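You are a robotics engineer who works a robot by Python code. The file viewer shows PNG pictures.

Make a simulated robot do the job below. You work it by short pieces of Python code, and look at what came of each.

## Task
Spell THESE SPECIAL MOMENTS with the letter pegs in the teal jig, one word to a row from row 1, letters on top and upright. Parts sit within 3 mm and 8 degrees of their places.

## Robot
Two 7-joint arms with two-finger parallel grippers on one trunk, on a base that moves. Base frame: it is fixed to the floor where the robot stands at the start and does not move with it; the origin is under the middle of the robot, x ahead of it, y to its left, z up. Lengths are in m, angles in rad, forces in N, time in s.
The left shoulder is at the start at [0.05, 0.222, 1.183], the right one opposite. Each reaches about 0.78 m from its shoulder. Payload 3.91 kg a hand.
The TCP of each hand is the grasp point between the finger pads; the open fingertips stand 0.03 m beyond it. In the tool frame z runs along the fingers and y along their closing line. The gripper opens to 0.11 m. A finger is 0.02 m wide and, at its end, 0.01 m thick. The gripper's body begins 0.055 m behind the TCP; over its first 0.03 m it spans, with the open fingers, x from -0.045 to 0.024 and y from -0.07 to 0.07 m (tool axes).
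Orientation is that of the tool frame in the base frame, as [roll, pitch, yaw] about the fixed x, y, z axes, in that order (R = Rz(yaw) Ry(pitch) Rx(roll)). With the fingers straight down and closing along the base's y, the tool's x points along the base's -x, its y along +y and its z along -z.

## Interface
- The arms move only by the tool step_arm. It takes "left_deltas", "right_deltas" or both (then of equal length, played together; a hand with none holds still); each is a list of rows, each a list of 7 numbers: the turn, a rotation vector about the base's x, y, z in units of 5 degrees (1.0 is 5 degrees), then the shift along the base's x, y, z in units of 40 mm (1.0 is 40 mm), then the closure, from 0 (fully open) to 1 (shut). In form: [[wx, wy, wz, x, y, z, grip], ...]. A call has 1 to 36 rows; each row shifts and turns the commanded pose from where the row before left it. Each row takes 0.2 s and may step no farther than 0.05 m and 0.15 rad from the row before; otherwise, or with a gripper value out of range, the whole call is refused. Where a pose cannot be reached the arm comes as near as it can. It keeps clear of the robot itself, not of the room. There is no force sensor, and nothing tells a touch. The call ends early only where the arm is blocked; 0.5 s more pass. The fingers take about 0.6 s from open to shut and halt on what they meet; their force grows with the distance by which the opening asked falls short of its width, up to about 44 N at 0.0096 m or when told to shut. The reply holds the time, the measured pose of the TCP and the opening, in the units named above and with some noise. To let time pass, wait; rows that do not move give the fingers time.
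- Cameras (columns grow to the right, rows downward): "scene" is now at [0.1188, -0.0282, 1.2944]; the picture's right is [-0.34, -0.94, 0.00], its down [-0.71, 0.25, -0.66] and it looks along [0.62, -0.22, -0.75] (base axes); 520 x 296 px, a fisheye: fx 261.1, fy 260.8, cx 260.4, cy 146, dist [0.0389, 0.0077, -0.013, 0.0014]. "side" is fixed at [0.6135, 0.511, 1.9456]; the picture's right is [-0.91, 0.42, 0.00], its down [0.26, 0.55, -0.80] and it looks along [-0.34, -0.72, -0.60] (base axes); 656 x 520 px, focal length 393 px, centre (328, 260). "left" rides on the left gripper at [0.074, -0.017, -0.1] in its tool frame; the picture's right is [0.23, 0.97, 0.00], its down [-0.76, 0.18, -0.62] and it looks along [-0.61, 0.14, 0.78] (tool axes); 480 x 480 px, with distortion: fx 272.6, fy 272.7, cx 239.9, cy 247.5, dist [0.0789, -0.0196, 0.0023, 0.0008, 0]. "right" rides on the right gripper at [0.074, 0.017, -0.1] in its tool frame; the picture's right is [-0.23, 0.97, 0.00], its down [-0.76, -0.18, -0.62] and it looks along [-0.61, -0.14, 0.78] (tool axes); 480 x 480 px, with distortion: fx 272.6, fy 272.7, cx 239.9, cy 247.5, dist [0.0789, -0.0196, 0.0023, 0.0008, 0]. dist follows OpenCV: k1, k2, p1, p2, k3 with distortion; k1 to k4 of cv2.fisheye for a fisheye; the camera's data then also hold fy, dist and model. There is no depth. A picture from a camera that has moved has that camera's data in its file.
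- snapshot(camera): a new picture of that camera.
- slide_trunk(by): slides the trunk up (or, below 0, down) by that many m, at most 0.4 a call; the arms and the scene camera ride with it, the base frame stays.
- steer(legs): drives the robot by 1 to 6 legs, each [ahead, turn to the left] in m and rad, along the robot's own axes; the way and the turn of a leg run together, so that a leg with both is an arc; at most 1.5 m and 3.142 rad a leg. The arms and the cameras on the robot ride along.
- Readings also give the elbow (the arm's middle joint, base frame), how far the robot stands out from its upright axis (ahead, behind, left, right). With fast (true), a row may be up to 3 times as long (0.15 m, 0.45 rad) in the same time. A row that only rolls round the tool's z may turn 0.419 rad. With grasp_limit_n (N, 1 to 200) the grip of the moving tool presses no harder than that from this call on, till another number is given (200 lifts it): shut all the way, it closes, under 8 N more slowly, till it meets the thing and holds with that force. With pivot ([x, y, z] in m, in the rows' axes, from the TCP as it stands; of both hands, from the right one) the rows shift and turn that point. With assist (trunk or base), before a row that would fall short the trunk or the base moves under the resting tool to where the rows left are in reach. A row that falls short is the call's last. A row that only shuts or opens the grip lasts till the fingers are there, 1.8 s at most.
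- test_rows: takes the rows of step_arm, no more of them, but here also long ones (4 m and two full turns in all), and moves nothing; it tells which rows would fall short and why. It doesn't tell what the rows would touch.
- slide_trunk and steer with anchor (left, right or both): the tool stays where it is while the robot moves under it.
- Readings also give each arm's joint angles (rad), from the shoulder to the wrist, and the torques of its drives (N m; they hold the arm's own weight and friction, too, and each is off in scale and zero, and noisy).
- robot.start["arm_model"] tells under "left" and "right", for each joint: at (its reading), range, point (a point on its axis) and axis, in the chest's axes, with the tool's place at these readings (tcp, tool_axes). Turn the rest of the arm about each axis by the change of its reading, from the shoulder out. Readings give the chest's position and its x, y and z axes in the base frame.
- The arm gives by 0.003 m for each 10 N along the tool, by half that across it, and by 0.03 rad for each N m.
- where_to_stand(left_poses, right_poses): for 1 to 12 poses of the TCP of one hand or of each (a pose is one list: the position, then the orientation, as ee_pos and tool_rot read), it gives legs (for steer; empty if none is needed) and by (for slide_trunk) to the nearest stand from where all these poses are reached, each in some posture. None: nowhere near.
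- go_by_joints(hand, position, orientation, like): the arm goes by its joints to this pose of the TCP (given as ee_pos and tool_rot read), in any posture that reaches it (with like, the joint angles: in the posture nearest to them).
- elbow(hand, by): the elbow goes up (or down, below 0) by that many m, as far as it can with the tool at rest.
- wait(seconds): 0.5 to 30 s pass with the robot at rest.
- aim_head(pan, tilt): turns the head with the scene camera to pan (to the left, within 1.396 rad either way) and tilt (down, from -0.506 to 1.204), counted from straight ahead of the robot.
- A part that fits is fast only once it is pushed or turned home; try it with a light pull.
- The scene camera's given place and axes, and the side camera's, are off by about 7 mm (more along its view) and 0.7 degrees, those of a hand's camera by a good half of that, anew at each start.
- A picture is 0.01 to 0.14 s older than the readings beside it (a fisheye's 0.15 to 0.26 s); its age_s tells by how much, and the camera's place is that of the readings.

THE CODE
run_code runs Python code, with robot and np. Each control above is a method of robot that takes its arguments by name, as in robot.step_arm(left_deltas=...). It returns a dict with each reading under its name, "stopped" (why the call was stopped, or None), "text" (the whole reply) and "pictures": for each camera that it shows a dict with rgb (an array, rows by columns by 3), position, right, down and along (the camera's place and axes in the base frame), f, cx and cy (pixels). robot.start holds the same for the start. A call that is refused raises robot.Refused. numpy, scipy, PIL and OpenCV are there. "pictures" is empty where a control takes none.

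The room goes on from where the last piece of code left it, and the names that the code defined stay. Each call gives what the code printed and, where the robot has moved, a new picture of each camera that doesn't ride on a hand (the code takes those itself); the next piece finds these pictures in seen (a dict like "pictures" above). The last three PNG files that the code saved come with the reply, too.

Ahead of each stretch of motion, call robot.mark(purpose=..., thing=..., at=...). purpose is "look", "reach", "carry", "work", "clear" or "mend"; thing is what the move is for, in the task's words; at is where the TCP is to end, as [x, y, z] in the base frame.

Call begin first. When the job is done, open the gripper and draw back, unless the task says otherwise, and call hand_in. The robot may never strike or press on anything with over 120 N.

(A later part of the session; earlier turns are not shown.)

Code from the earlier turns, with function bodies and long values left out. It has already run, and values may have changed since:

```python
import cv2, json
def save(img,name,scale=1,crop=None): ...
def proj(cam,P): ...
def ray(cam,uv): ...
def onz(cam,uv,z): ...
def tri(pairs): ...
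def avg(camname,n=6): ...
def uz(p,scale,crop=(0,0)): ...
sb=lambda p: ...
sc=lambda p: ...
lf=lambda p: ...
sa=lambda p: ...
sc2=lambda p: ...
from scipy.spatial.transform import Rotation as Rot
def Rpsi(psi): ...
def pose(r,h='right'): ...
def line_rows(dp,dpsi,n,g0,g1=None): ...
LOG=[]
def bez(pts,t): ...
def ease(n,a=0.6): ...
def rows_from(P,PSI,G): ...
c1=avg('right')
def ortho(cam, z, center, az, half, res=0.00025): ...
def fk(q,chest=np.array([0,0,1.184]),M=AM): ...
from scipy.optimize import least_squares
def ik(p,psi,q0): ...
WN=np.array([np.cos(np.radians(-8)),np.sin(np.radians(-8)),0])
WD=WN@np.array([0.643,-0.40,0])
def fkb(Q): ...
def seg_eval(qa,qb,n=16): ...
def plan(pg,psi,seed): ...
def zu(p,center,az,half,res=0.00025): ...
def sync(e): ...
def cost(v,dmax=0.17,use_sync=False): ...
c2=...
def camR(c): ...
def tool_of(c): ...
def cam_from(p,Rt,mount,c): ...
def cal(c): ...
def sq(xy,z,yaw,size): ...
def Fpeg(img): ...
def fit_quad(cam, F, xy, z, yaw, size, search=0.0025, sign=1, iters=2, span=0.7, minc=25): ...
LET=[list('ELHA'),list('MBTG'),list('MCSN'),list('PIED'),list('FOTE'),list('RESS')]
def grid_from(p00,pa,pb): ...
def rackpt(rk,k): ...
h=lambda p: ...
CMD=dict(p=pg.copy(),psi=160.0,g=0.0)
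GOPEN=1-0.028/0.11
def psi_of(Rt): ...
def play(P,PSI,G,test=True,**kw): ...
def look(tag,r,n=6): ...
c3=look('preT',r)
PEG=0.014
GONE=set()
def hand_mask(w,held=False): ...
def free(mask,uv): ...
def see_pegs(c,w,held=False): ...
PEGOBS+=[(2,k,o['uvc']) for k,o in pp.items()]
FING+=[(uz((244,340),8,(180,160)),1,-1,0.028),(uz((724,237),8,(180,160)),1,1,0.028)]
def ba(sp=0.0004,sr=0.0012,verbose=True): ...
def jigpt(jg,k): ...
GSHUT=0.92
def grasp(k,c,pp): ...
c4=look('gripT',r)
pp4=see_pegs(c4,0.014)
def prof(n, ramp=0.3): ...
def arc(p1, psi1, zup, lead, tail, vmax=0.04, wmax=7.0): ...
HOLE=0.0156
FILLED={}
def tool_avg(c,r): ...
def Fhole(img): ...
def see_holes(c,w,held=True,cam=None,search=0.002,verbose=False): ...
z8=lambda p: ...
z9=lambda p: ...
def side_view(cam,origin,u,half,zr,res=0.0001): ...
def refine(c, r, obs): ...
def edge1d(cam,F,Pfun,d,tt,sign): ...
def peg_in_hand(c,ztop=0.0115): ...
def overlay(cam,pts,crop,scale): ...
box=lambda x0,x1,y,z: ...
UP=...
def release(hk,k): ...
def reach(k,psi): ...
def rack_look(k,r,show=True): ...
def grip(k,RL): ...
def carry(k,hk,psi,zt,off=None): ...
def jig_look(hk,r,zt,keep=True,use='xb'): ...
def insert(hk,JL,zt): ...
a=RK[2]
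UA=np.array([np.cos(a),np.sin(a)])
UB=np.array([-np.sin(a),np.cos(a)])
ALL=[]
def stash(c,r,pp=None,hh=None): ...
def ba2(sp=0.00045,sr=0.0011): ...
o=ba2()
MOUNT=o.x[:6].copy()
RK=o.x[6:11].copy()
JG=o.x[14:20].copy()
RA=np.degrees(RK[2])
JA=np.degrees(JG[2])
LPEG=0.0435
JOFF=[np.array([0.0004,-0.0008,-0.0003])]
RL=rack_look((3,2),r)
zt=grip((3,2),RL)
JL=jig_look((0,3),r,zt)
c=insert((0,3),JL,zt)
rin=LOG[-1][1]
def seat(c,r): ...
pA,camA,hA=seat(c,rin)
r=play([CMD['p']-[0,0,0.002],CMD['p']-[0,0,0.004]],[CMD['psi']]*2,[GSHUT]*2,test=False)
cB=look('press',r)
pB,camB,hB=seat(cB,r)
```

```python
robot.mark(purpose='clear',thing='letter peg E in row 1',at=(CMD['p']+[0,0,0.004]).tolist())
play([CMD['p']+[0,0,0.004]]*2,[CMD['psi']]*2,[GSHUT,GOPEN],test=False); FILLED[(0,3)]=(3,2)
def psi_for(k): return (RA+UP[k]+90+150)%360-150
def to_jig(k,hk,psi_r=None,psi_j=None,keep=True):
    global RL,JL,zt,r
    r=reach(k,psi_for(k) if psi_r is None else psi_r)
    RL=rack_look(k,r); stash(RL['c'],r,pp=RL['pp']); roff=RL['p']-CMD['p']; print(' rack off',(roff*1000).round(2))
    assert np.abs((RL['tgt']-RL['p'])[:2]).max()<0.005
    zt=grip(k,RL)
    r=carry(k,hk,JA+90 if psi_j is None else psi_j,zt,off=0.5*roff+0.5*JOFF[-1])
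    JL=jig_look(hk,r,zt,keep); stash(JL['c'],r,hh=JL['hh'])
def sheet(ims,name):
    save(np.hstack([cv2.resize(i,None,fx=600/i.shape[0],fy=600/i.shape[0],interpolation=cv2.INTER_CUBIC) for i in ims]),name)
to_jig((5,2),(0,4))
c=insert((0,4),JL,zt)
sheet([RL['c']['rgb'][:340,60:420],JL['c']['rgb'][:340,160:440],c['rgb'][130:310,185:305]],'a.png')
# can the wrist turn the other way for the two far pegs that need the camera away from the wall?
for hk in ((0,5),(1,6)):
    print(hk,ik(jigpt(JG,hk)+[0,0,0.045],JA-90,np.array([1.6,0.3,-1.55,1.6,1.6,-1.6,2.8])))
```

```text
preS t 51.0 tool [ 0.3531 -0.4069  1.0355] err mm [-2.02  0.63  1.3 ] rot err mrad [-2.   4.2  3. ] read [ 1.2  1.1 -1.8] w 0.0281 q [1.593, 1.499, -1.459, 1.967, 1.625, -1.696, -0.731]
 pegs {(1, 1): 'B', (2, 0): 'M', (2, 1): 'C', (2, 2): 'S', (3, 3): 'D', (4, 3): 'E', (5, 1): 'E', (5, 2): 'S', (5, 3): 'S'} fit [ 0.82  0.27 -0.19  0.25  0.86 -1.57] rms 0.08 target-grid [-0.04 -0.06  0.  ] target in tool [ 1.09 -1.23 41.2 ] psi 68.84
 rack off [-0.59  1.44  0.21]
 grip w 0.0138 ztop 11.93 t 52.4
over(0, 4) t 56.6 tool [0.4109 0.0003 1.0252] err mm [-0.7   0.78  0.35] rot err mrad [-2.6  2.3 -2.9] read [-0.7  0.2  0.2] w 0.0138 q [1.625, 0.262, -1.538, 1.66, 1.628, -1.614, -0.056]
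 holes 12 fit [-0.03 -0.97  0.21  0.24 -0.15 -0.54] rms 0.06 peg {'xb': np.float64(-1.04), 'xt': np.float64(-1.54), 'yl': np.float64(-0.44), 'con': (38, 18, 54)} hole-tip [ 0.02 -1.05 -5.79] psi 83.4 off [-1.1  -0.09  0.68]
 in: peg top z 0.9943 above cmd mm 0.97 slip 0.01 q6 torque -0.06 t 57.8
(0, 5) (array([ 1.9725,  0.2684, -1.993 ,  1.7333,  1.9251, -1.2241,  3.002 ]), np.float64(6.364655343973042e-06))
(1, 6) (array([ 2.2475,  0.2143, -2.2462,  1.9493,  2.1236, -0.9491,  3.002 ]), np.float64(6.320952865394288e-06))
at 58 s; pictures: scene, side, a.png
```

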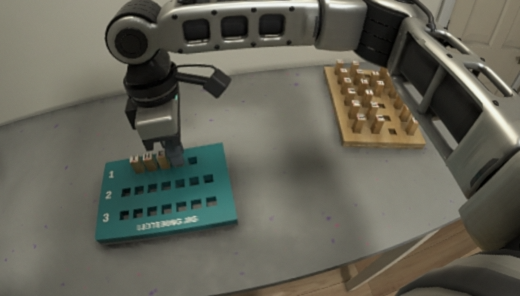

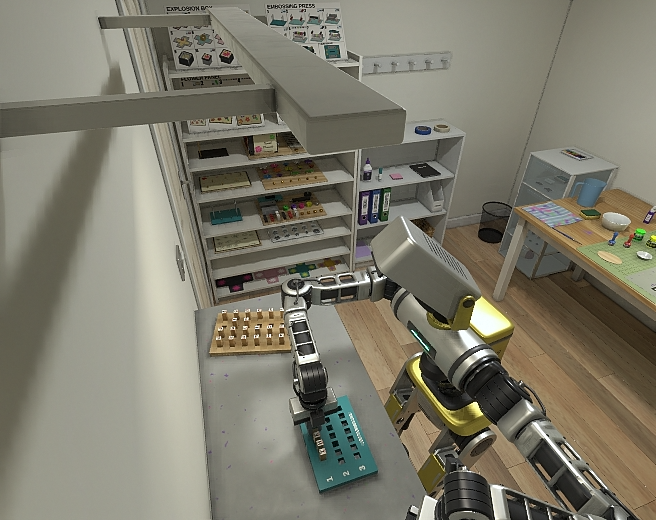

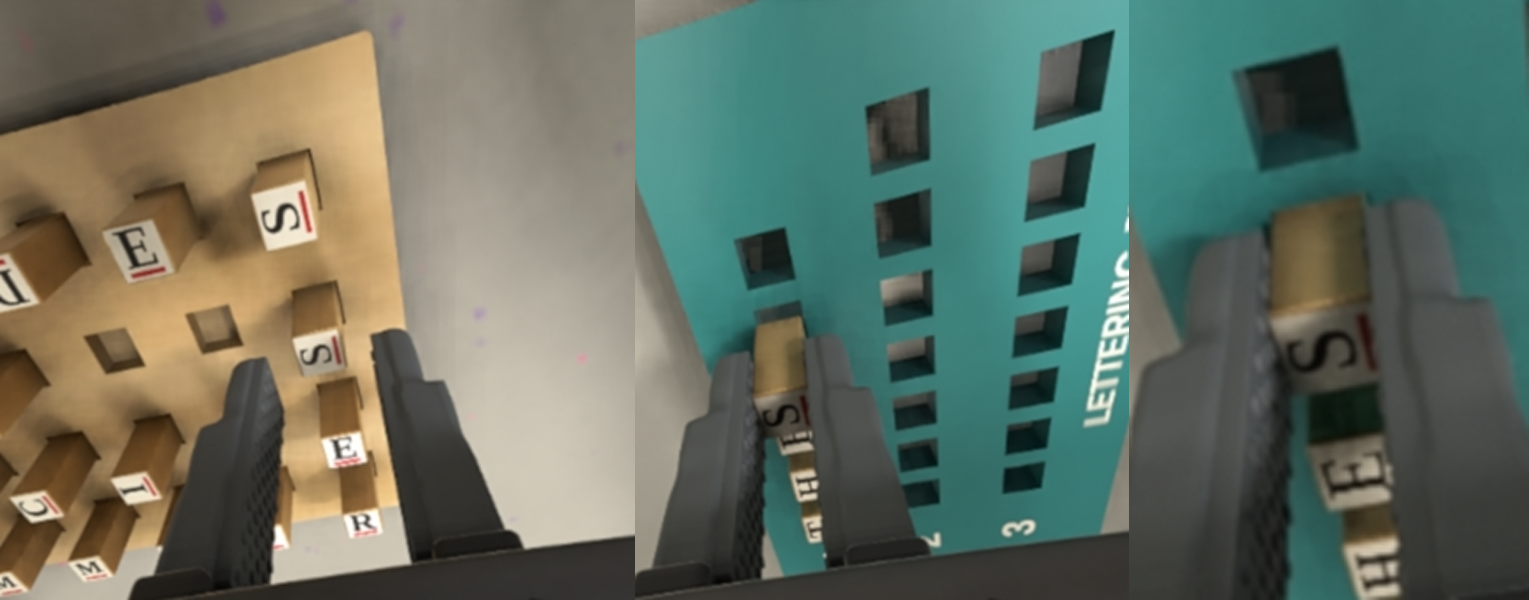

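```python
def test_chain(stops):
    P=[CMD['p']]; PS=[CMD['psi']]
    for p_,ps_,n in stops:
        a,b=P[-1],PS[-1]
        for t in np.linspace(0,1,n+1)[1:]: P.append(a+(np.array(p_)-a)*t); PS.append(b+(ps_-b)*t)
    return robot.test_rows(right_deltas=rows_from(P,PS,[GOPEN]*len(P)))['text']
for k,hk in (((0,0),(0,5)),((0,1),(1,6))):
    rp=rackpt(RK,k)[:2]; hp=jigpt(JG,hk)[:2]
    for pj in (JA-90,JA-93):
        print(hk,pj,test_chain([(np.r_[rp,1.06],RA,8),(np.r_[rp,1.005],RA,1),(np.r_[rp,1.074],RA,1),(np.r_[hp,1.074],pj,20),(np.r_[hp,1.006],pj,4)]))
print(LOG[-1][1]['text'])
cH=[c_ for t,r_,c_ in LOG if t=='preH'][0]; kH=cal(cH)
w=onz(kH,h([(445,568),(555,522),(700,468),(950,372)]),0.941); print(w,WD-w@WN)
```

```text
(0, 5) -96.41709666803283 every row is in reach
(0, 5) -99.41709666803283 every row is in reach
(1, 6) -96.41709666803283 every row is in reach
(1, 6) -99.41709666803283 every row is in reach
t: 57.8
left_ee_pos: [0.3292, 0.3805, 1.1505]
left_tool_rot: [3.141, -0.001, -2.441]
left_width: 0.11
left_joint angles: [2.347, 1.417, -1.869, 1.976, -1.267, 1.955, -1.841]
left_joint torques: [5.44, -6.66, 5.5, -0.51, -0.15, -0.09, 0.03]
left_elbow: [0.1002, 0.5126, 1.2277]
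right_ee_pos: [0.4108, -0.0007, 1.0064]
right_tool_rot: [3.139, -0.001, -1.678]
right_width: 0.0138
right_joint angles: [1.59, 0.269, -1.56, 1.667, 1.595, -1.587, -0.066]
right_joint torques: [11.48, 0.85, 4.97, -1.35, -0.39, -0.06, -0.11]
right_elbow: [0.3392, -0.2825, 1.1919]
right joints allow a turn about the tool's z of: [2.967, -2.793]
trunk travel left (down, up): [-0.426, 0.057]
robot x, y, heading: [0.0022, -0.0009, 0.004]
stands out: [0.469, 0.293, 0.576, 0.333]
chest position: [-0.001, 0.0003, 1.1863]
chest axes: [[1.0, 0.0, 0.0001], [0.0, 1.0, 0.0], [-0.0001, 0.0, 1.0]]
head pan, tilt: [-0.344, 0.848]
[[ 0.6286 -0.5627  0.941 ]
 [ 0.6329 -0.5044  0.941 ]
 [ 0.6405 -0.4406  0.941 ]
 [ 0.649  -0.3545  0.941 ]] [-0.0084 -0.0045 -0.0032  0.0004]
at 58 s; pictures: scene, side
```

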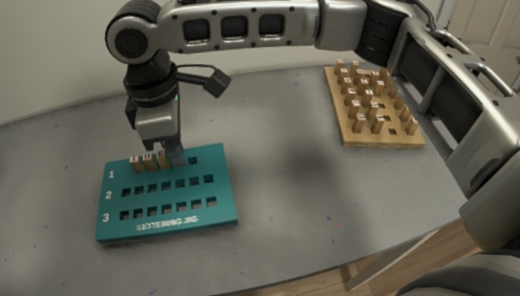

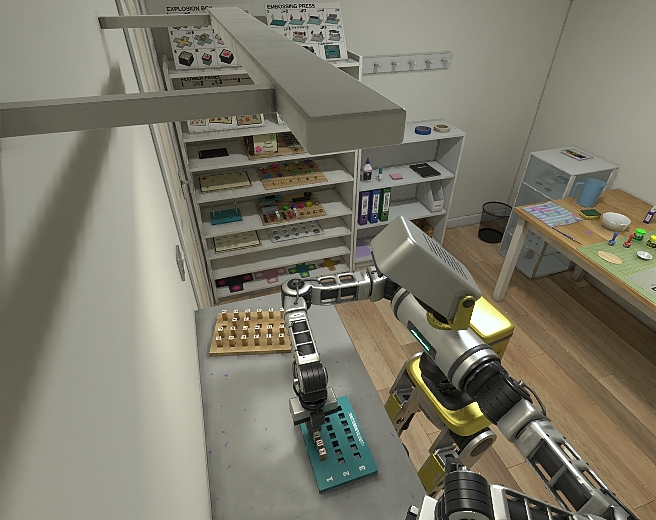

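```python
def carry(k,hk,psi,zt,off=None,gap=0.005):
    hp=jigpt(JG,hk); L_=LET[k[0]][k[1]]
    robot.mark(purpose='carry',thing='letter peg %s to row %d'%(L_,hk[0]+1),at=[hp[0],hp[1],1.007])
    P,PSI=arc(hp+[0,0,gap+zt+LPEG]-off,psi,1.074,3,2)
    return play(P,PSI,[GSHUT]*len(P))
def jig_look(hk,r,zt,keep=True,use='xb',c=None):
    c=look('over%s'%(hk,),r) if c is None else c
    pih=peg_in_hand(c,zt); hh=see_holes(c,0.014,search=0.003)
    p,Rt,dx,rms=refine(c,r,[(jigpt(JG,k),o['uvc']) for k,o in hh.items()])
    tip=p+Rt@np.array([pih[use],0.5*np.clip(pih['yl'],-0.0006,0.0006),zt+LPEG]); d=jigpt(JG,hk)-tip
    if keep: JOFF.append(p-CMD['p'])
    print(' holes',len(hh),'fit',(dx*1000).round(2),'rms',round(rms,2),'peg',{k:(round(float(v)*1000,2) if k!='con' else v) for k,v in pih.items()},'hole-tip',(d*1000).round(2),'psi',round(psi_of(Rt),2),'off',((p-CMD['p'])*1000).round(2))
    return dict(c=c,hh=hh,p=p,Rt=Rt,d=d,pih=pih,rms=rms,cam=cam_from(p,Rt,MOUNT,c),r=r)
def to_jig(k,hk,psi_r=None,psi_j=None,keep=True,gap=0.005):
    global RL,JL,zt,r
    r=reach(k,psi_for(k) if psi_r is None else psi_r)
    RL=rack_look(k,r); stash(RL['c'],r,pp=RL['pp']); roff=RL['p']-CMD['p']; print(' rack off',(roff*1000).round(2))
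    assert np.abs((RL['tgt']-RL['p'])[:2]).max()<0.005
    zt=grip(k,RL)
    r=carry(k,hk,JA+90 if psi_j is None else psi_j,zt,off=0.6*roff+0.4*JOFF[-1],gap=gap)
    JL=jig_look(hk,r,zt,keep); stash(JL['c'],r,hh=JL['hh'])
release((0,4),(5,2))
to_jig((0,0),(0,5),psi_r=RA,psi_j=JA-90,keep=False,gap=0.017)
print(r['text'])
save(JL['c']['rgb'],'a.png',2); sheet([RL['c']['rgb'][:340,60:420],JL['c']['rgb'][110:290,185:305]],'b.png')
```

```text
preE t 63.2 tool [ 0.5687 -0.4077  1.0345] err mm [-1.75 -2.17  0.29] rot err mrad [-1.7 -1.9 -0.7] read [-0.5  1.7 -0.5] w 0.0277 q [1.663, 0.754, -1.592, 0.841, 1.592, -1.646, 0.459]
 pegs {(0, 3): 'A', (1, 0): 'M', (1, 1): 'B', (1, 2): 'T'} fit [ 0.04 -0.15 -0.06  0.29  0.01 -0.5 ] rms 0.03 target-grid [0. 0. 0.] target in tool [-1.18  2.09 40.99] psi -21.36
 rack off [-1.93 -1.47 -0.01]
 grip w 0.0137 ztop 12.27 t 64.7
over(0, 5) t 69.0 tool [ 0.4083 -0.0241  1.0382] err mm [-1.2  -1.43  1.43] rot err mrad [ 1.6 -3.3 -1.3] read [-0.8 -0.3 -0. ] w 0.0137 q [1.946, 0.304, -1.869, 1.726, 1.902, -1.347, 3.016]
 holes 9 fit [ 0.26  0.17 -0.85  0.24 -0.93 -0.19] rms 0.06 peg {'xb': 1.11, 'xt': 0.67, 'yl': -0.27, 'con': (18, 21, 47)} hole-tip [ -0.48  -0.72 -17.32] psi -96.54 off [-1.33 -1.4   0.58]
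t: 69.0
left_ee_pos: [0.3293, 0.3804, 1.1503]
left_tool_rot: [3.141, -0.001, -2.441]
left_width: 0.11
left_joint angles: [2.351, 1.414, -1.866, 1.97, -1.264, 1.96, -1.841]
left_joint torques: [5.59, -6.56, 5.3, -0.75, -0.15, -0.04, -0.02]
left_elbow: [0.0988, 0.5116, 1.2257]
right_ee_pos: [0.4075, -0.0244, 1.0382]
right_tool_rot: [3.139, -0.001, 1.456]
right_width: 0.0137
right_joint angles: [1.946, 0.304, -1.869, 1.726, 1.902, -1.347, 3.016]
right_joint torques: [11.5, 0.92, 5.35, -2.28, -0.15, -0.09, -0.09]
right_elbow: [0.3212, -0.2945, 1.2846]
right joints allow a turn about the tool's z of: [0.0, -5.934]
trunk travel left (down, up): [-0.426, 0.057]
robot x, y, heading: [0.0022, -0.0009, 0.004]
stands out: [0.466, 0.293, 0.576, 0.353]
chest position: [0.0001, 0.0008, 1.1829]
chest axes: [[1.0, 0.0, -0.0001], [0.0, 1.0, 0.0001], [0.0001, -0.0001, 1.0]]
head pan, tilt: [-0.344, 0.848]
at 69 s; pictures: scene, side, a.png, b.png
```

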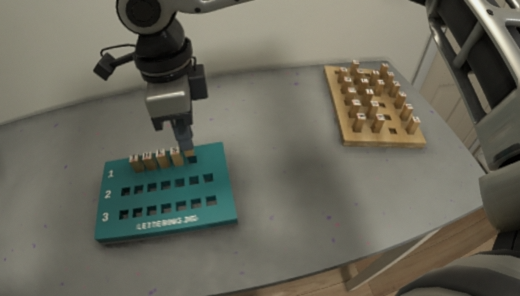

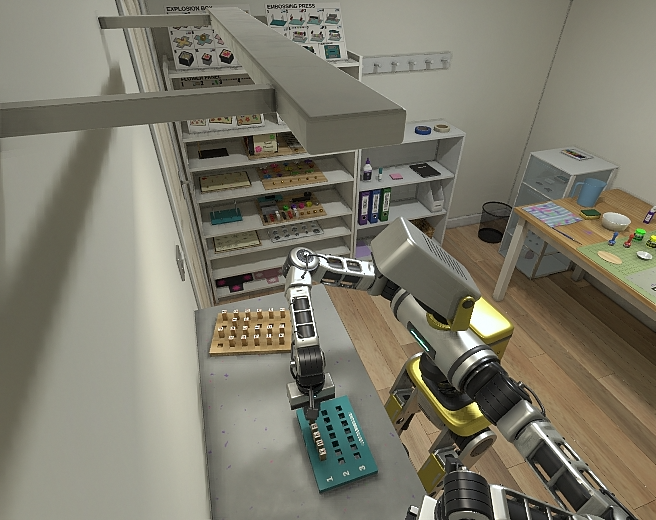

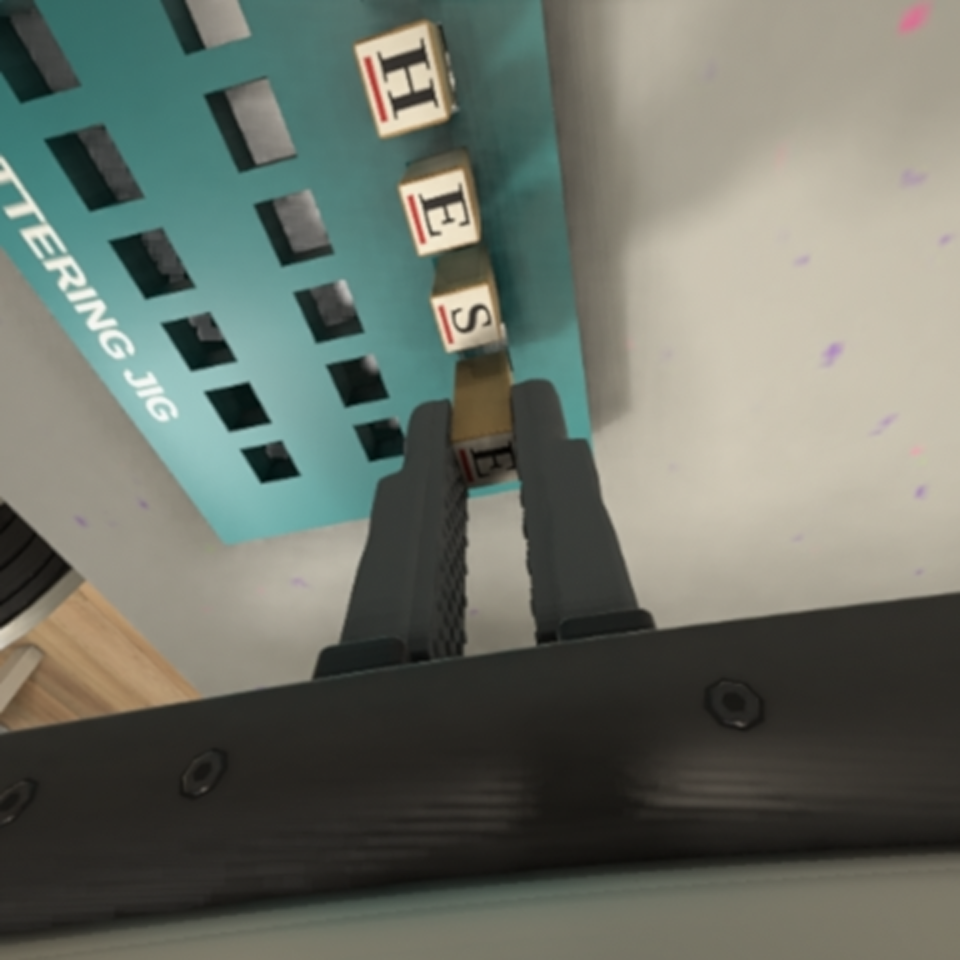

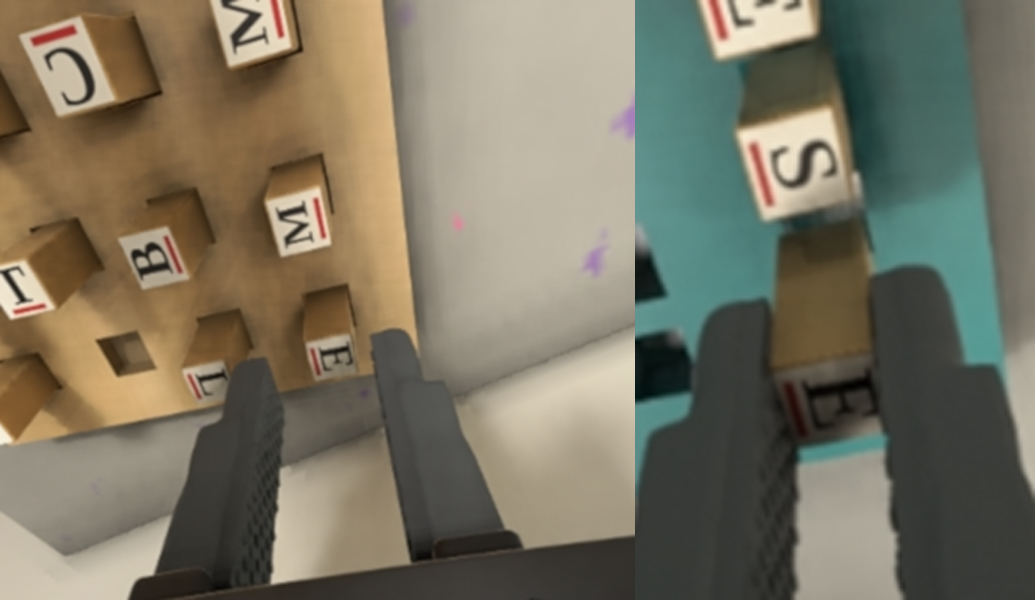

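```python
def insert(hk,JL,zt,yaw=True):
    gap=-JL['d'][2]
    assert np.abs(JL['d'][:2]).max()<0.0035 and 0.002<gap<0.02 and JL['rms']<0.3,'not lined up'
    d=JL['d'].copy(); p0=CMD['p'].copy(); dpsi=((JA-psi_of(JL['Rt'])+45)%90-45) if yaw else 0.5
    first=min(0.0015,gap-0.002)
    zs=([first] if gap<0.009 else [0.003,gap-0.006])+[gap+0.001,gap+0.007,gap+0.0118,gap+0.0142]
    P=[p0+[d[0],d[1],-z] for z in zs]
    r=play(P,[CMD['psi']+dpsi]*len(P),[GSHUT]*len(P),test=False)
    c=avg('right',4); LOG.append(('in%s'%(hk,),r,c)); pih=peg_in_hand(c,zt); p,Rt=tool_avg(c,r)
    top=p[2]-zt; slip=pih['xt']-JL['pih']['xt']
    print(' in: peg top z',round(top,4),'above cmd mm',round((p[2]-CMD['p'][2])*1000,2),'slip',round(slip*1000,2),'torques',r['right_joint torques'],'t',r['t'])
    assert top<0.9975 and abs(slip)<0.0007,'not seated'
    return c
c=insert((0,5),JL,zt,yaw=False); cE=c
release((0,5),(0,0))
to_jig((5,3),(1,0))
sheet([cE['rgb'][:300,140:340],RL['c']['rgb'][:340,60:420],JL['c']['rgb'][:340,100:400]],'a.png')
```

```text
in: peg top z 0.9945 above cmd mm 1.57 slip 0.09 torques [11.53, 1.21, 4.31, -1.75, -0.28, 0.32, -0.02] t 70.6
preS t 78.3 tool [ 0.3394 -0.4459  1.0339] err mm [-1.14 -1.12 -0.27] rot err mrad [-0.7  3.   2.2] read [ 0.2  0.6 -0.8] w 0.0282 q [1.908, 1.595, -1.768, 1.923, 1.613, -1.707, -0.869]
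 pegs {(1, 2): 'T', (2, 1): 'C', (2, 2): 'S', (2, 3): 'N', (3, 3): 'D', (5, 1): 'E'} fit [-0.29 -0.09 -0.39  0.81  0.5  -0.83] rms 0.11 target-grid [0. 0. 0.] target in tool [-1.41 -1.07 39.91] psi 68.86
 rack off [-1.35 -0.91 -1.08]
 grip w 0.0138 ztop 12.25 t 79.7
over(1, 0) t 84.7 tool [0.3785 0.0951 1.0248] err mm [-1.54 -1.31 -0.57] rot err mrad [ 2.8 -4.6 -3. ] read [1.3 0.7 0.2] w 0.0138 q [1.78, -0.042, -1.693, 1.492, 1.787, -1.457, 0.054]
 holes 5 fit [-0.8  -0.14 -0.43  0.06  0.02  1.49] rms 0.03 peg {'xb': 0.46, 'xt': 0.14, 'yl': -0.52, 'con': (20, 22, 38)} hole-tip [ 0.05  0.84 -4.46] psi 83.49 off [-1.72 -1.12 -0.92]
at 85 s; pictures: scene, side, a.png
```

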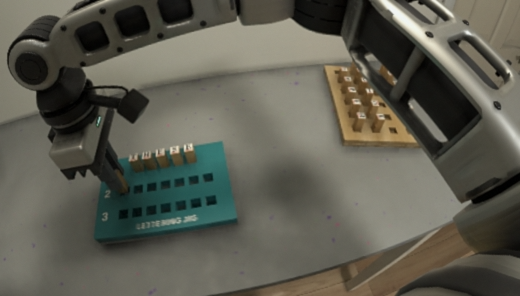

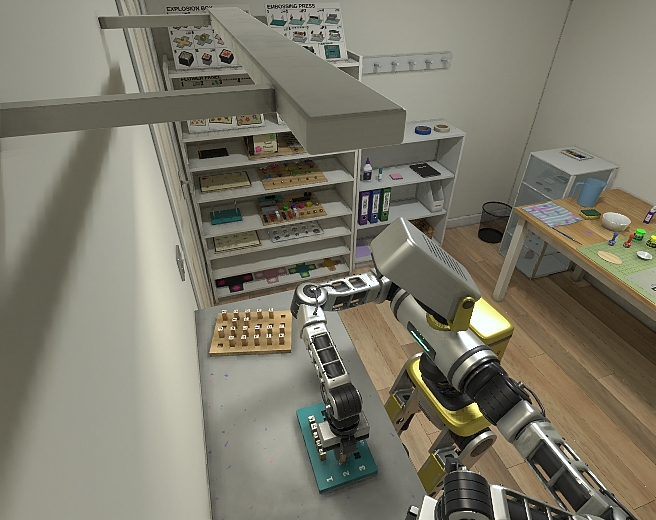

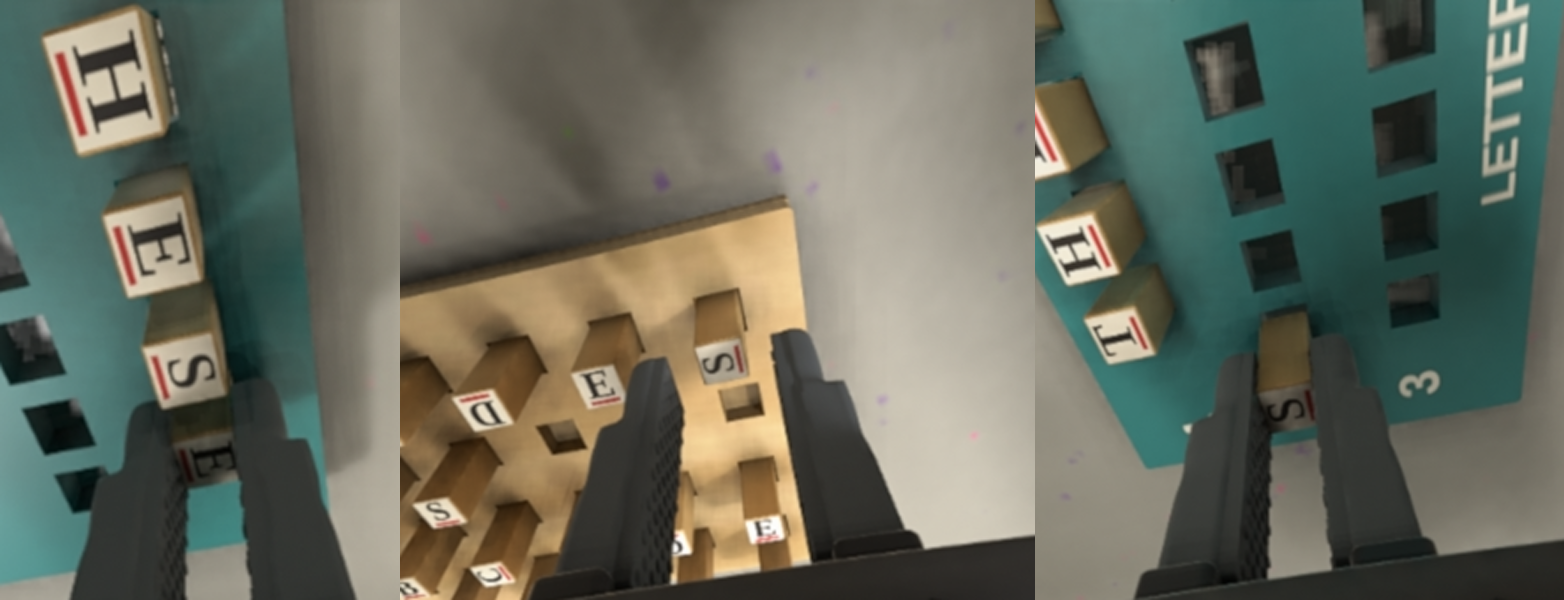

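```python
def see_pegs(c,w,held=False):
    k_=cal(c); F=Fpeg(c['rgb']); mask=hand_mask(w,held); out={}
    for k in [(i,j) for i in range(6) for j in range(4)]:
        if k in GONE: continue
        P=rackpt(RK,k)
        if (P-k_['position'])@k_['along']<0.05 or np.linalg.norm(P-k_['position'])>0.24: continue
        if not free(mask,proj(k_,sq(P,P[2],RA,PEG+0.001))): continue
        o=fit_quad(k_,F,P[:2],P[2],RA,PEG,search=0.0018)
        if o is None or o['con'][:,0].min()<11 or o['con'][:,1].max()>0.00018 or np.abs(o['size']-PEG-0.0003).max()>0.0011: continue
        out[k]=o
    return out
ims=[]
c=insert((1,0),JL,zt); release((1,0),(5,3))
for k,hk in (((3,0),(1,1)),((5,1),(1,2))):
    to_jig(k,hk); c=insert(hk,JL,zt); ims+=[RL['c']['rgb'][:300,140:340],c['rgb'][:330,100:360]]
    if hk!=(1,2): release(hk,k)
sheet(ims,'a.png')
```

```text
in: peg top z 0.9952 above cmd mm 0.75 slip 0.0 torques [10.75, 1.09, 4.78, -1.64, -0.21, -0.1, -0.1] t 86.0
preP t 91.5 tool [ 0.4573 -0.3663  1.0327] err mm [-1.34 -4.24 -1.47] rot err mrad [-1.6  0.7 -3.3] read [-1.   1.7  0.7] w 0.028 q [1.909, 1.11, -1.892, 1.618, 1.717, -1.552, 0.859]
 pegs {(4, 0): 'F', (4, 1): 'O'} fit [ 0.87  0.58 -0.11  0.01 -0.03  0.44] rms 0.01 target-grid [0. 0. 0.] target in tool [ 0.1   3.1  39.75] psi -21.47
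 rack off [-0.97 -2.83 -1.24]
 grip w 0.0139 ztop 12.74 t 93.0
over(1, 1) t 98.4 tool [0.3773 0.0741 1.0271] err mm [-0.27 -0.93  0.45] rot err mrad [ 2.6  1.2 -2.9] read [-0.1 -1.1  0. ] w 0.0138 q [1.775, 0.035, -1.688, 1.574, 1.777, -1.457, 0.063]
 holes 6 fit [-0.01 -0.07 -0.75  0.36 -0.06 -0.75] rms 0.07 peg {'xb': 0.55, 'xt': -0.13, 'yl': -0.39, 'con': (29, 18, 40)} hole-tip [-1.01 -0.23 -5.83] psi 83.34 off [-0.3  -1.57 -0.28]
 in: peg top z 0.9957 above cmd mm 1.85 slip 0.0 torques [10.65, 0.66, 4.61, -1.0, -0.04, 0.48, -0.03] t 99.6
preE t 105.0 tool [ 0.3689 -0.374   1.034 ] err mm [-0.73 -3.7  -0.16] rot err mrad [3.4 3.4 3. ] read [-0.4  0.2  0.9] w 0.028 q [1.963, 1.4, -1.871, 1.979, 1.669, -1.627, 0.941]
 pegs {(3, 1): 'I', (5, 0): 'R', (5, 1): 'E'} fit [ 0.17  0.89  0.21 -0.03 -0.18 -1.45] rms 0.02 target-grid [ 0.02 -0.01  0.  ] target in tool [ 0.1   2.76 41.49] psi -21.19
 rack off [-0.74 -2.73  0.48]
 grip w 0.0139 ztop 11.91 t 106.5
over(1, 2) t 112.0 tool [0.3729 0.0512 1.025 ] err mm [-1.39 -1.02  0.5 ] rot err mrad [ 0.9  2.7 -5. ] read [ 0.2  0.8 -0.3] w 0.0139 q [1.798, 0.105, -1.712, 1.66, 1.791, -1.436, 0.072]
 holes 6 fit [-0.16 -0.46 -0.2   0.14  0.08 -0.79] rms 0.04 peg {'xb': 0.25, 'xt': -0.84, 'yl': -0.36, 'con': (31, 24, 43)} hole-tip [ 0.92 -0.96 -4.97] psi 83.27 off [-1.42 -1.08  0.15]
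 in: peg top z 0.9958 above cmd mm 2.43 slip -0.02 torques [10.78, 0.78, 4.88, -1.6, -0.22, 0.1, -0.06] t 113.2
at 113 s; pictures: scene, side, a.png
```

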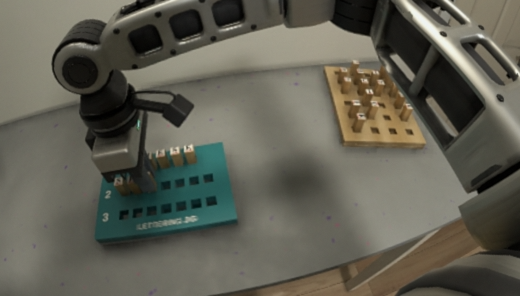

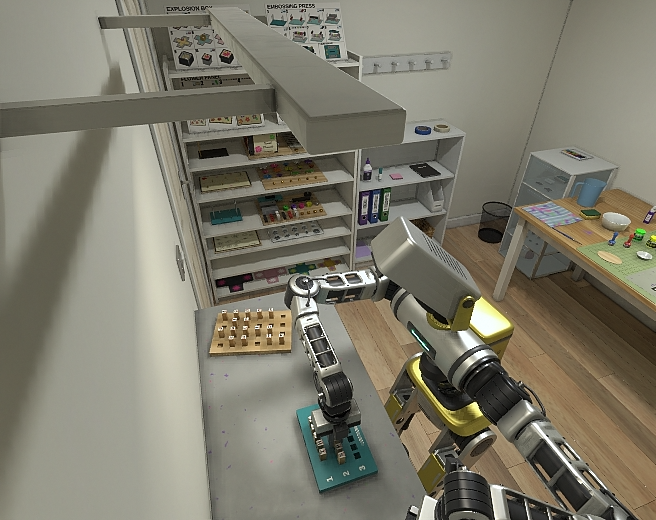

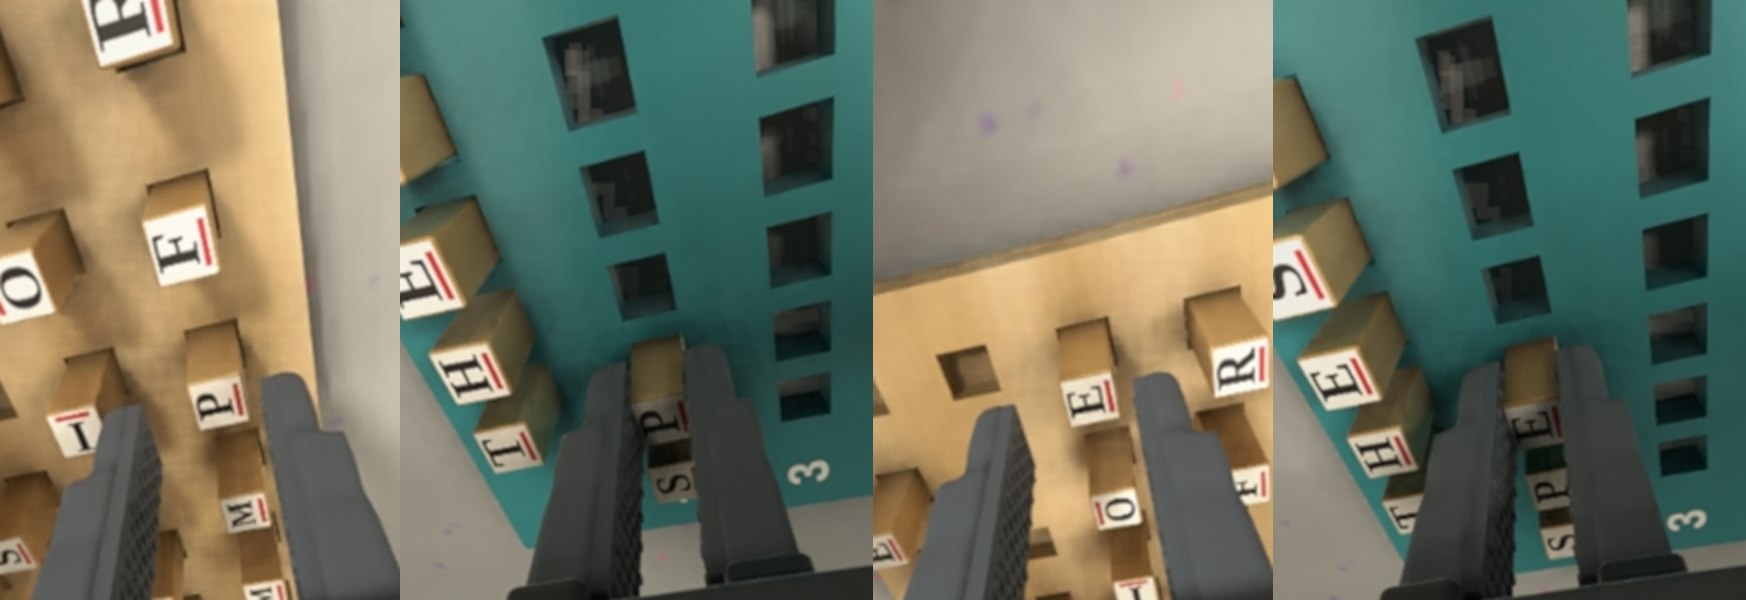

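```python
o=ba2(); JGold=JG.copy()
MOUNT=o.x[:6].copy(); RK=o.x[6:11].copy(); JG=o.x[14:20].copy(); RA=np.degrees(RK[2]); JA=np.degrees(JG[2])
JOFF[-1]=JOFF[-1]+(jigpt(JG,(1,2))-jigpt(JGold,(1,2)))*[1,1,0]
ROFF=[np.array([-0.001,-0.002,0])]
def see_pegs(c,w,cam=None):
    k_=cal(c) if cam is None else cam; F=Fpeg(c['rgb']); mask=hand_mask(w,False); out={}
    for k in [(i,j) for i in range(6) for j in range(4)]:
        if k in GONE: continue
        P=rackpt(RK,k)
        if (P-k_['position'])@k_['along']<0.05 or np.linalg.norm(P-k_['position'])>0.24: continue
        if not free(mask,proj(k_,sq(P,P[2],RA,PEG+0.001))): continue
        o=fit_quad(k_,F,P[:2],P[2],RA,PEG,search=0.002)
        if o is None or o['con'][:,0].min()<11 or o['con'][:,1].max()>0.00018 or np.abs(o['size']-PEG-0.0003).max()>0.0011: continue
        out[k]=o
    return out
def rack_look(k,r):
    c=look('pre'+LET[k[0]][k[1]],r); p,Rt=tool_avg(c,r); dx=np.zeros(6); rms=0
    for it in range(2):
        pp=see_pegs(c,0.028,cam_from(p,Rt,MOUNT,c))
        if pp: p,Rt,dx,rms=refine(c,r,[(rackpt(RK,kk),o['uvc']) for kk,o in pp.items()])
    cam=cam_from(p,Rt,MOUNT,c)
    tgt=onz(cam,pp[k]['uvc'],RK[4])[0] if k in pp else rackpt(RK,k)
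    print(' pegs',''.join(LET[kk[0]][kk[1]] for kk in pp),'fit',(dx*1000).round(2),'rms',round(rms,2),'target-grid',((tgt-rackpt(RK,k))*1000).round(2),'target in tool',(Rt.T@(tgt-p)*1000).round(2),'psi',round(psi_of(Rt),2))
    ROFF.append(p-CMD['p'])
    return dict(c=c,pp=pp,p=p,Rt=Rt,tgt=tgt,cam=cam,r=r)
def reach(k,psi):
    tp=rackpt(RK,k); L_=LET[k[0]][k[1]]; off=np.mean(ROFF[-3:],0)
    robot.mark(purpose='reach',thing='letter peg '+L_,at=[tp[0],tp[1],RK[4]+0.012])
    P,PSI=arc(tp+[0,0,0.03+0.011]-off*[1,1,0],psi,1.058,2,0)
    return play(P,PSI,[GOPEN]*len(P))
def to_jig(k,hk,psi_r=None,psi_j=None,keep=True,gap=0.005):
    global RL,JL,zt,r
    r=reach(k,psi_for(k) if psi_r is None else psi_r)
    RL=rack_look(k,r); stash(RL['c'],r,pp=RL['pp']); print(' rack off',(ROFF[-1]*1000).round(2))
    assert np.abs((RL['tgt']-RL['p'])[:2]).max()<0.005
    zt=grip(k,RL)
    r=carry(k,hk,JA+90 if psi_j is None else psi_j,zt,off=(0.3*ROFF[-1]+0.7*JOFF[-1])*[1,1,0],gap=gap)
    JL=jig_look(hk,r,zt,keep); stash(JL['c'],r,hh=JL['hh'])
ims=[]; release((1,2),(5,1))
for k,hk in (((2,1),(1,3)),((3,1),(1,4)),((0,3),(1,5))):
    to_jig(k,hk); c=insert(hk,JL,zt); ims+=[RL['c']['rgb'][60:300,180:300],c['rgb'][:330,140:340]]
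    if hk!=(1,5): release(hk,k)
sheet(ims,'a.png'); save(JL['c']['rgb'],'b.png',2)
```

```text
mount [-2.1984 -3.2581  8.9799 -7.044   0.3401 -2.0791] +- [0.2 0.1 0.7 0.5 0.5 1.2]
rack [0.45534, -0.42523, -0.3701, 0.03996, 0.99315] -21.205276932465228 +- [0.18 0.16 1.2  0.07 0.77]
fing [ 9.6516 29.9466  1.1622]
jig [0.37119, 0.0269, -0.11135, 0.02295, 0.04195, 0.9654] -6.37964724691017 +- [0.17 0.22 1.23 0.09 0.16 0.92]
rack top - jig top 27.753920536029764 +- 0.6384572925249122
dv [[ 0.57 -0.02 -0.19  0.04 -0.31  1.88]
 [ 0.09 -0.05  0.42  0.08 -0.06  0.74]
 [-0.39  0.2  -0.8   0.01 -0.28 -0.07]
 [-0.4  -0.04  0.66  0.33 -0.14  0.18]
 [-0.45  0.15 -0.07 -0.05 -0.17 -0.17]
 [-0.14  0.4   0.16  0.04 -0.27  0.29]
 [ 0.64 -0.01  0.07 -0.42 -0.06  0.34]
 [-0.83 -0.19  0.3  -0.14  0.23  0.22]
 [ 0.06  0.57  0.53 -0.45  0.21  0.32]
 [-0.07 -0.21  0.48  0.23 -0.01 -0.08]
 [ 0.07 -0.56 -0.07  0.3  -0.86 -0.53]
 [ 0.38  0.07 -0.44 -0.97 -0.53 -0.34]
 [ 0.71  0.07 -0.14  0.29  0.52 -0.99]
 [-0.01 -0.39  0.45  0.08 -0.08 -0.39]
 [-0.18 -0.11  0.01  0.17  0.05  0.  ]
 [-0.01 -0.02 -0.6   0.29 -0.94 -0.28]
 [-0.31 -0.28 -0.36  0.86  0.25 -0.24]
 [-0.62 -0.23 -0.17 -0.08  0.14  0.97]
 [ 0.67  0.41 -0.09  0.04 -0.13  0.23]
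 [ 0.16 -0.01 -0.49  0.42 -0.07 -0.43]
 [ 0.05  0.62  0.22  0.1  -0.28 -0.43]
 [ 0.06 -0.24  0.05  0.07  0.17 -0.45]]
preC t 117.8 tool [ 0.4809 -0.4134  1.033 ] err mm [-1.29 -1.52 -1.14] rot err mrad [-4.2  3.  -1.6] read [-0.6  0.3  0.7] w 0.0278 q [1.794, 1.1, -1.759, 1.407, 1.667, -1.6, -0.901]
 pegs LTMCSIFO fit [ 0.    0.44  0.35  0.41 -0.24  0.53] rms 0.08 target-grid [ 0.05 -0.02  0.  ] target in tool [ 0.56 -1.04 40.56] psi 68.69
 rack off [-1.59 -0.95 -0.45]
 grip w 0.0137 ztop 12.78 t 119.3
over(1, 3) t 123.7 tool [0.372  0.0269 1.0274] err mm [-0.61 -1.21  0.73] rot err mrad [-2.6  0.4 -3.2] read [-0.2  0.6 -0.7] w 0.0137 q [1.822, 0.183, -1.723, 1.738, 1.799, -1.433, 0.063]
 holes 7 fit [ 0.01 -0.4   0.14  0.04  0.1   0.82] rms 0.04 peg {'xb': 0.91, 'xt': 0.43, 'yl': -0.45, 'con': (30, 20, 45)} hole-tip [-0.8   1.18 -5.53] psi 83.49 off [-0.7  -1.31  0.52]
 in: peg top z 0.9959 above cmd mm 1.7 slip 0.02 torques [9.84, 0.79, 4.45, -1.59, -0.2, 0.27, -0.06] t 124.9
preI t 129.1 tool [ 0.4443 -0.3991  1.0355] err mm [-0.98 -1.19  1.38] rot err mrad [0.  1.8 1.3] read [ 0.3  0.6 -0.4] w 0.0276 q [1.868, 1.201, -1.817, 1.616, 1.679, -1.597, -0.798]
 pegs LBTSOR fit [ 0.15  1.24 -0.12 -0.05 -0.31 -0.99] rms 0.04 target-grid [0. 0. 0.] target in tool [ 1.9  -0.1  42.05] psi 68.83
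 rack off [-0.66  0.34  1.05]
 grip w 0.0138 ztop 11.63 t 130.5
over(1, 4) t 134.6 tool [0.3675 0.0051 1.0256] err mm [-1.83  0.23  0.03] rot err mrad [-2.7 -1.8 -5.6] read [ 0.2 -1.1 -0.5] w 0.0138 q [1.827, 0.257, -1.73, 1.815, 1.789, -1.428, 0.07]
 holes 6 fit [ 0.5   0.5   0.2  -0.02  0.05  0.53] rms 0.04 peg {'xb': -0.66, 'xt': -1.15, 'yl': -0.38, 'con': (35, 23, 50)} hole-tip [ 0.22 -1.47 -4.99] psi 83.29 off [-1.23  0.16 -0.  ]
 in: peg top z 0.9943 above cmd mm -0.41 slip -0.01 torques [11.0, 1.6, 4.29, -1.4, -0.18, -0.9, -0.07] t 136.1
preA t 141.1 tool [ 0.5267 -0.5151  1.0337] err mm [-1.22  1.28 -0.49] rot err mrad [-1.5  5.8  2.8] read [ 0.5 -0.5  0.9] w 0.028 q [1.742, 0.895, -1.784, 0.716, 1.696, -1.604, -1.393]
 pegs AGSN fit [ 0.74 -0.24  0.13  0.29  0.08  2.06] rms 0.04 target-grid [ 0.02 -0.01  0.  ] target in tool [ 1.67  0.01 41.12] psi 69.08
 rack off [-0.21  0.79  0.11]
 grip w 0.014 ztop 11.93 t 142.5
over(1, 5) t 147.4 tool [ 0.3657 -0.0203  1.0271] err mm [-1.34 -1.23  1.23] rot err mrad [-2.3 -0.7 -3.9] read [-0.7  1.4  0.3] w 0.014 q [1.838, 0.34, -1.747, 1.89, 1.784, -1.415, 0.056]
 holes 4 fit [ 0.04 -0.35 -0.3   0.    0.02 -1.02] rms 0.08 peg {'xb': 2.63, 'xt': -2.85, 'yl': 0.77, 'con': (35, 15, 27)} hole-tip [ 1.26  3.91 -6.1 ] psi 83.31 off [-1.64 -0.89  1.1 ]
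Traceback (most recent call last):
  File "code38", line 42, in <module>
    to_jig(k,hk); c=insert(hk,JL,zt); ims+=[RL['c']['rgb'][60:300,180:300],c['rgb'][:330,140:340]]
                    ~~~~~~^^^^^^^^^^
  File "code36", line 4, in insert
    assert np.abs(JL['d'][:2]).max()<0.0035 and 0.002<gap<0.02 and JL['rms']<0.3,'not lined up'
           ^^^^^^^^^^^^^^^^^^^^^^^^^^^^^^^^^^^^^^^^^^^^^^^^^^^^^^^^^^^^^^^^^^^^^
AssertionError: not lined up
at 147 s; pictures: scene, side
```

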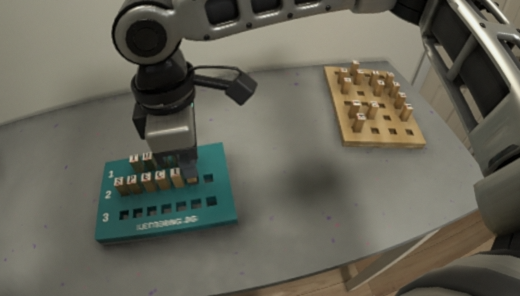

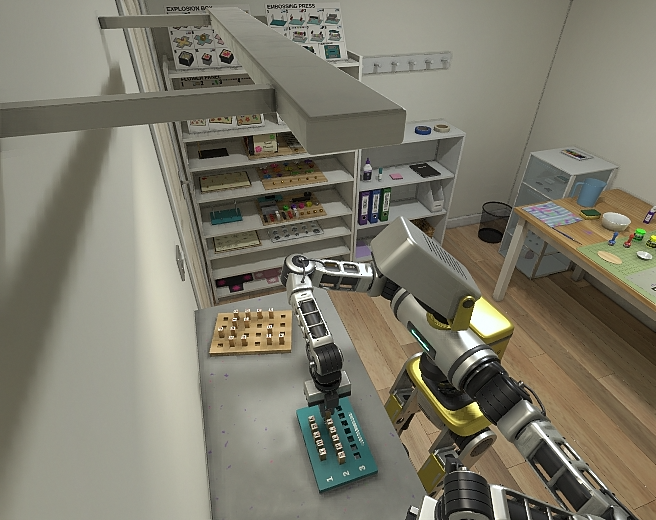

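```python
cprev=[c_ for t,r_,c_ in LOG if t=='over(1, 4)'][0]
save(np.hstack([cprev['rgb'][140:300,190:300],JL['c']['rgb'][140:300,190:300]]),'a.png',6)
save(JL['c']['rgb'],'b.png',2); save(RL['c']['rgb'],'c.png',2)
print(r['text'])
```

```text
t: 147.4
left_ee_pos: [0.3297, 0.3813, 1.1507]
left_tool_rot: [3.141, -0.001, -2.441]
left_width: 0.11
left_joint angles: [2.347, 1.415, -1.868, 1.972, -1.265, 1.957, -1.843]
left_joint torques: [5.69, -6.48, 5.23, -0.72, -0.11, -0.11, -0.03]
left_elbow: [0.0993, 0.5145, 1.2261]
right_ee_pos: [0.365, -0.0189, 1.0274]
right_tool_rot: [-3.14, -0.001, -1.687]
right_width: 0.014
right_joint angles: [1.838, 0.34, -1.747, 1.89, 1.784, -1.415, 0.056]
right_joint torques: [10.97, 1.26, 5.15, -1.51, -0.19, 0.06, -0.03]
right_elbow: [0.3275, -0.3024, 1.2577]
right joints allow a turn about the tool's z of: [3.491, -2.967]
trunk travel left (down, up): [-0.426, 0.057]
robot x, y, heading: [0.0022, -0.0009, 0.004]
stands out: [0.423, 0.293, 0.576, 0.36]
chest position: [0.0005, -0.0001, 1.1846]
chest axes: [[1.0, 0.0, 0.0], [0.0, 1.0, 0.0], [0.0, 0.0, 1.0]]
head pan, tilt: [-0.344, 0.848]
at 147 s; pictures: a.png, b.png, c.png
```

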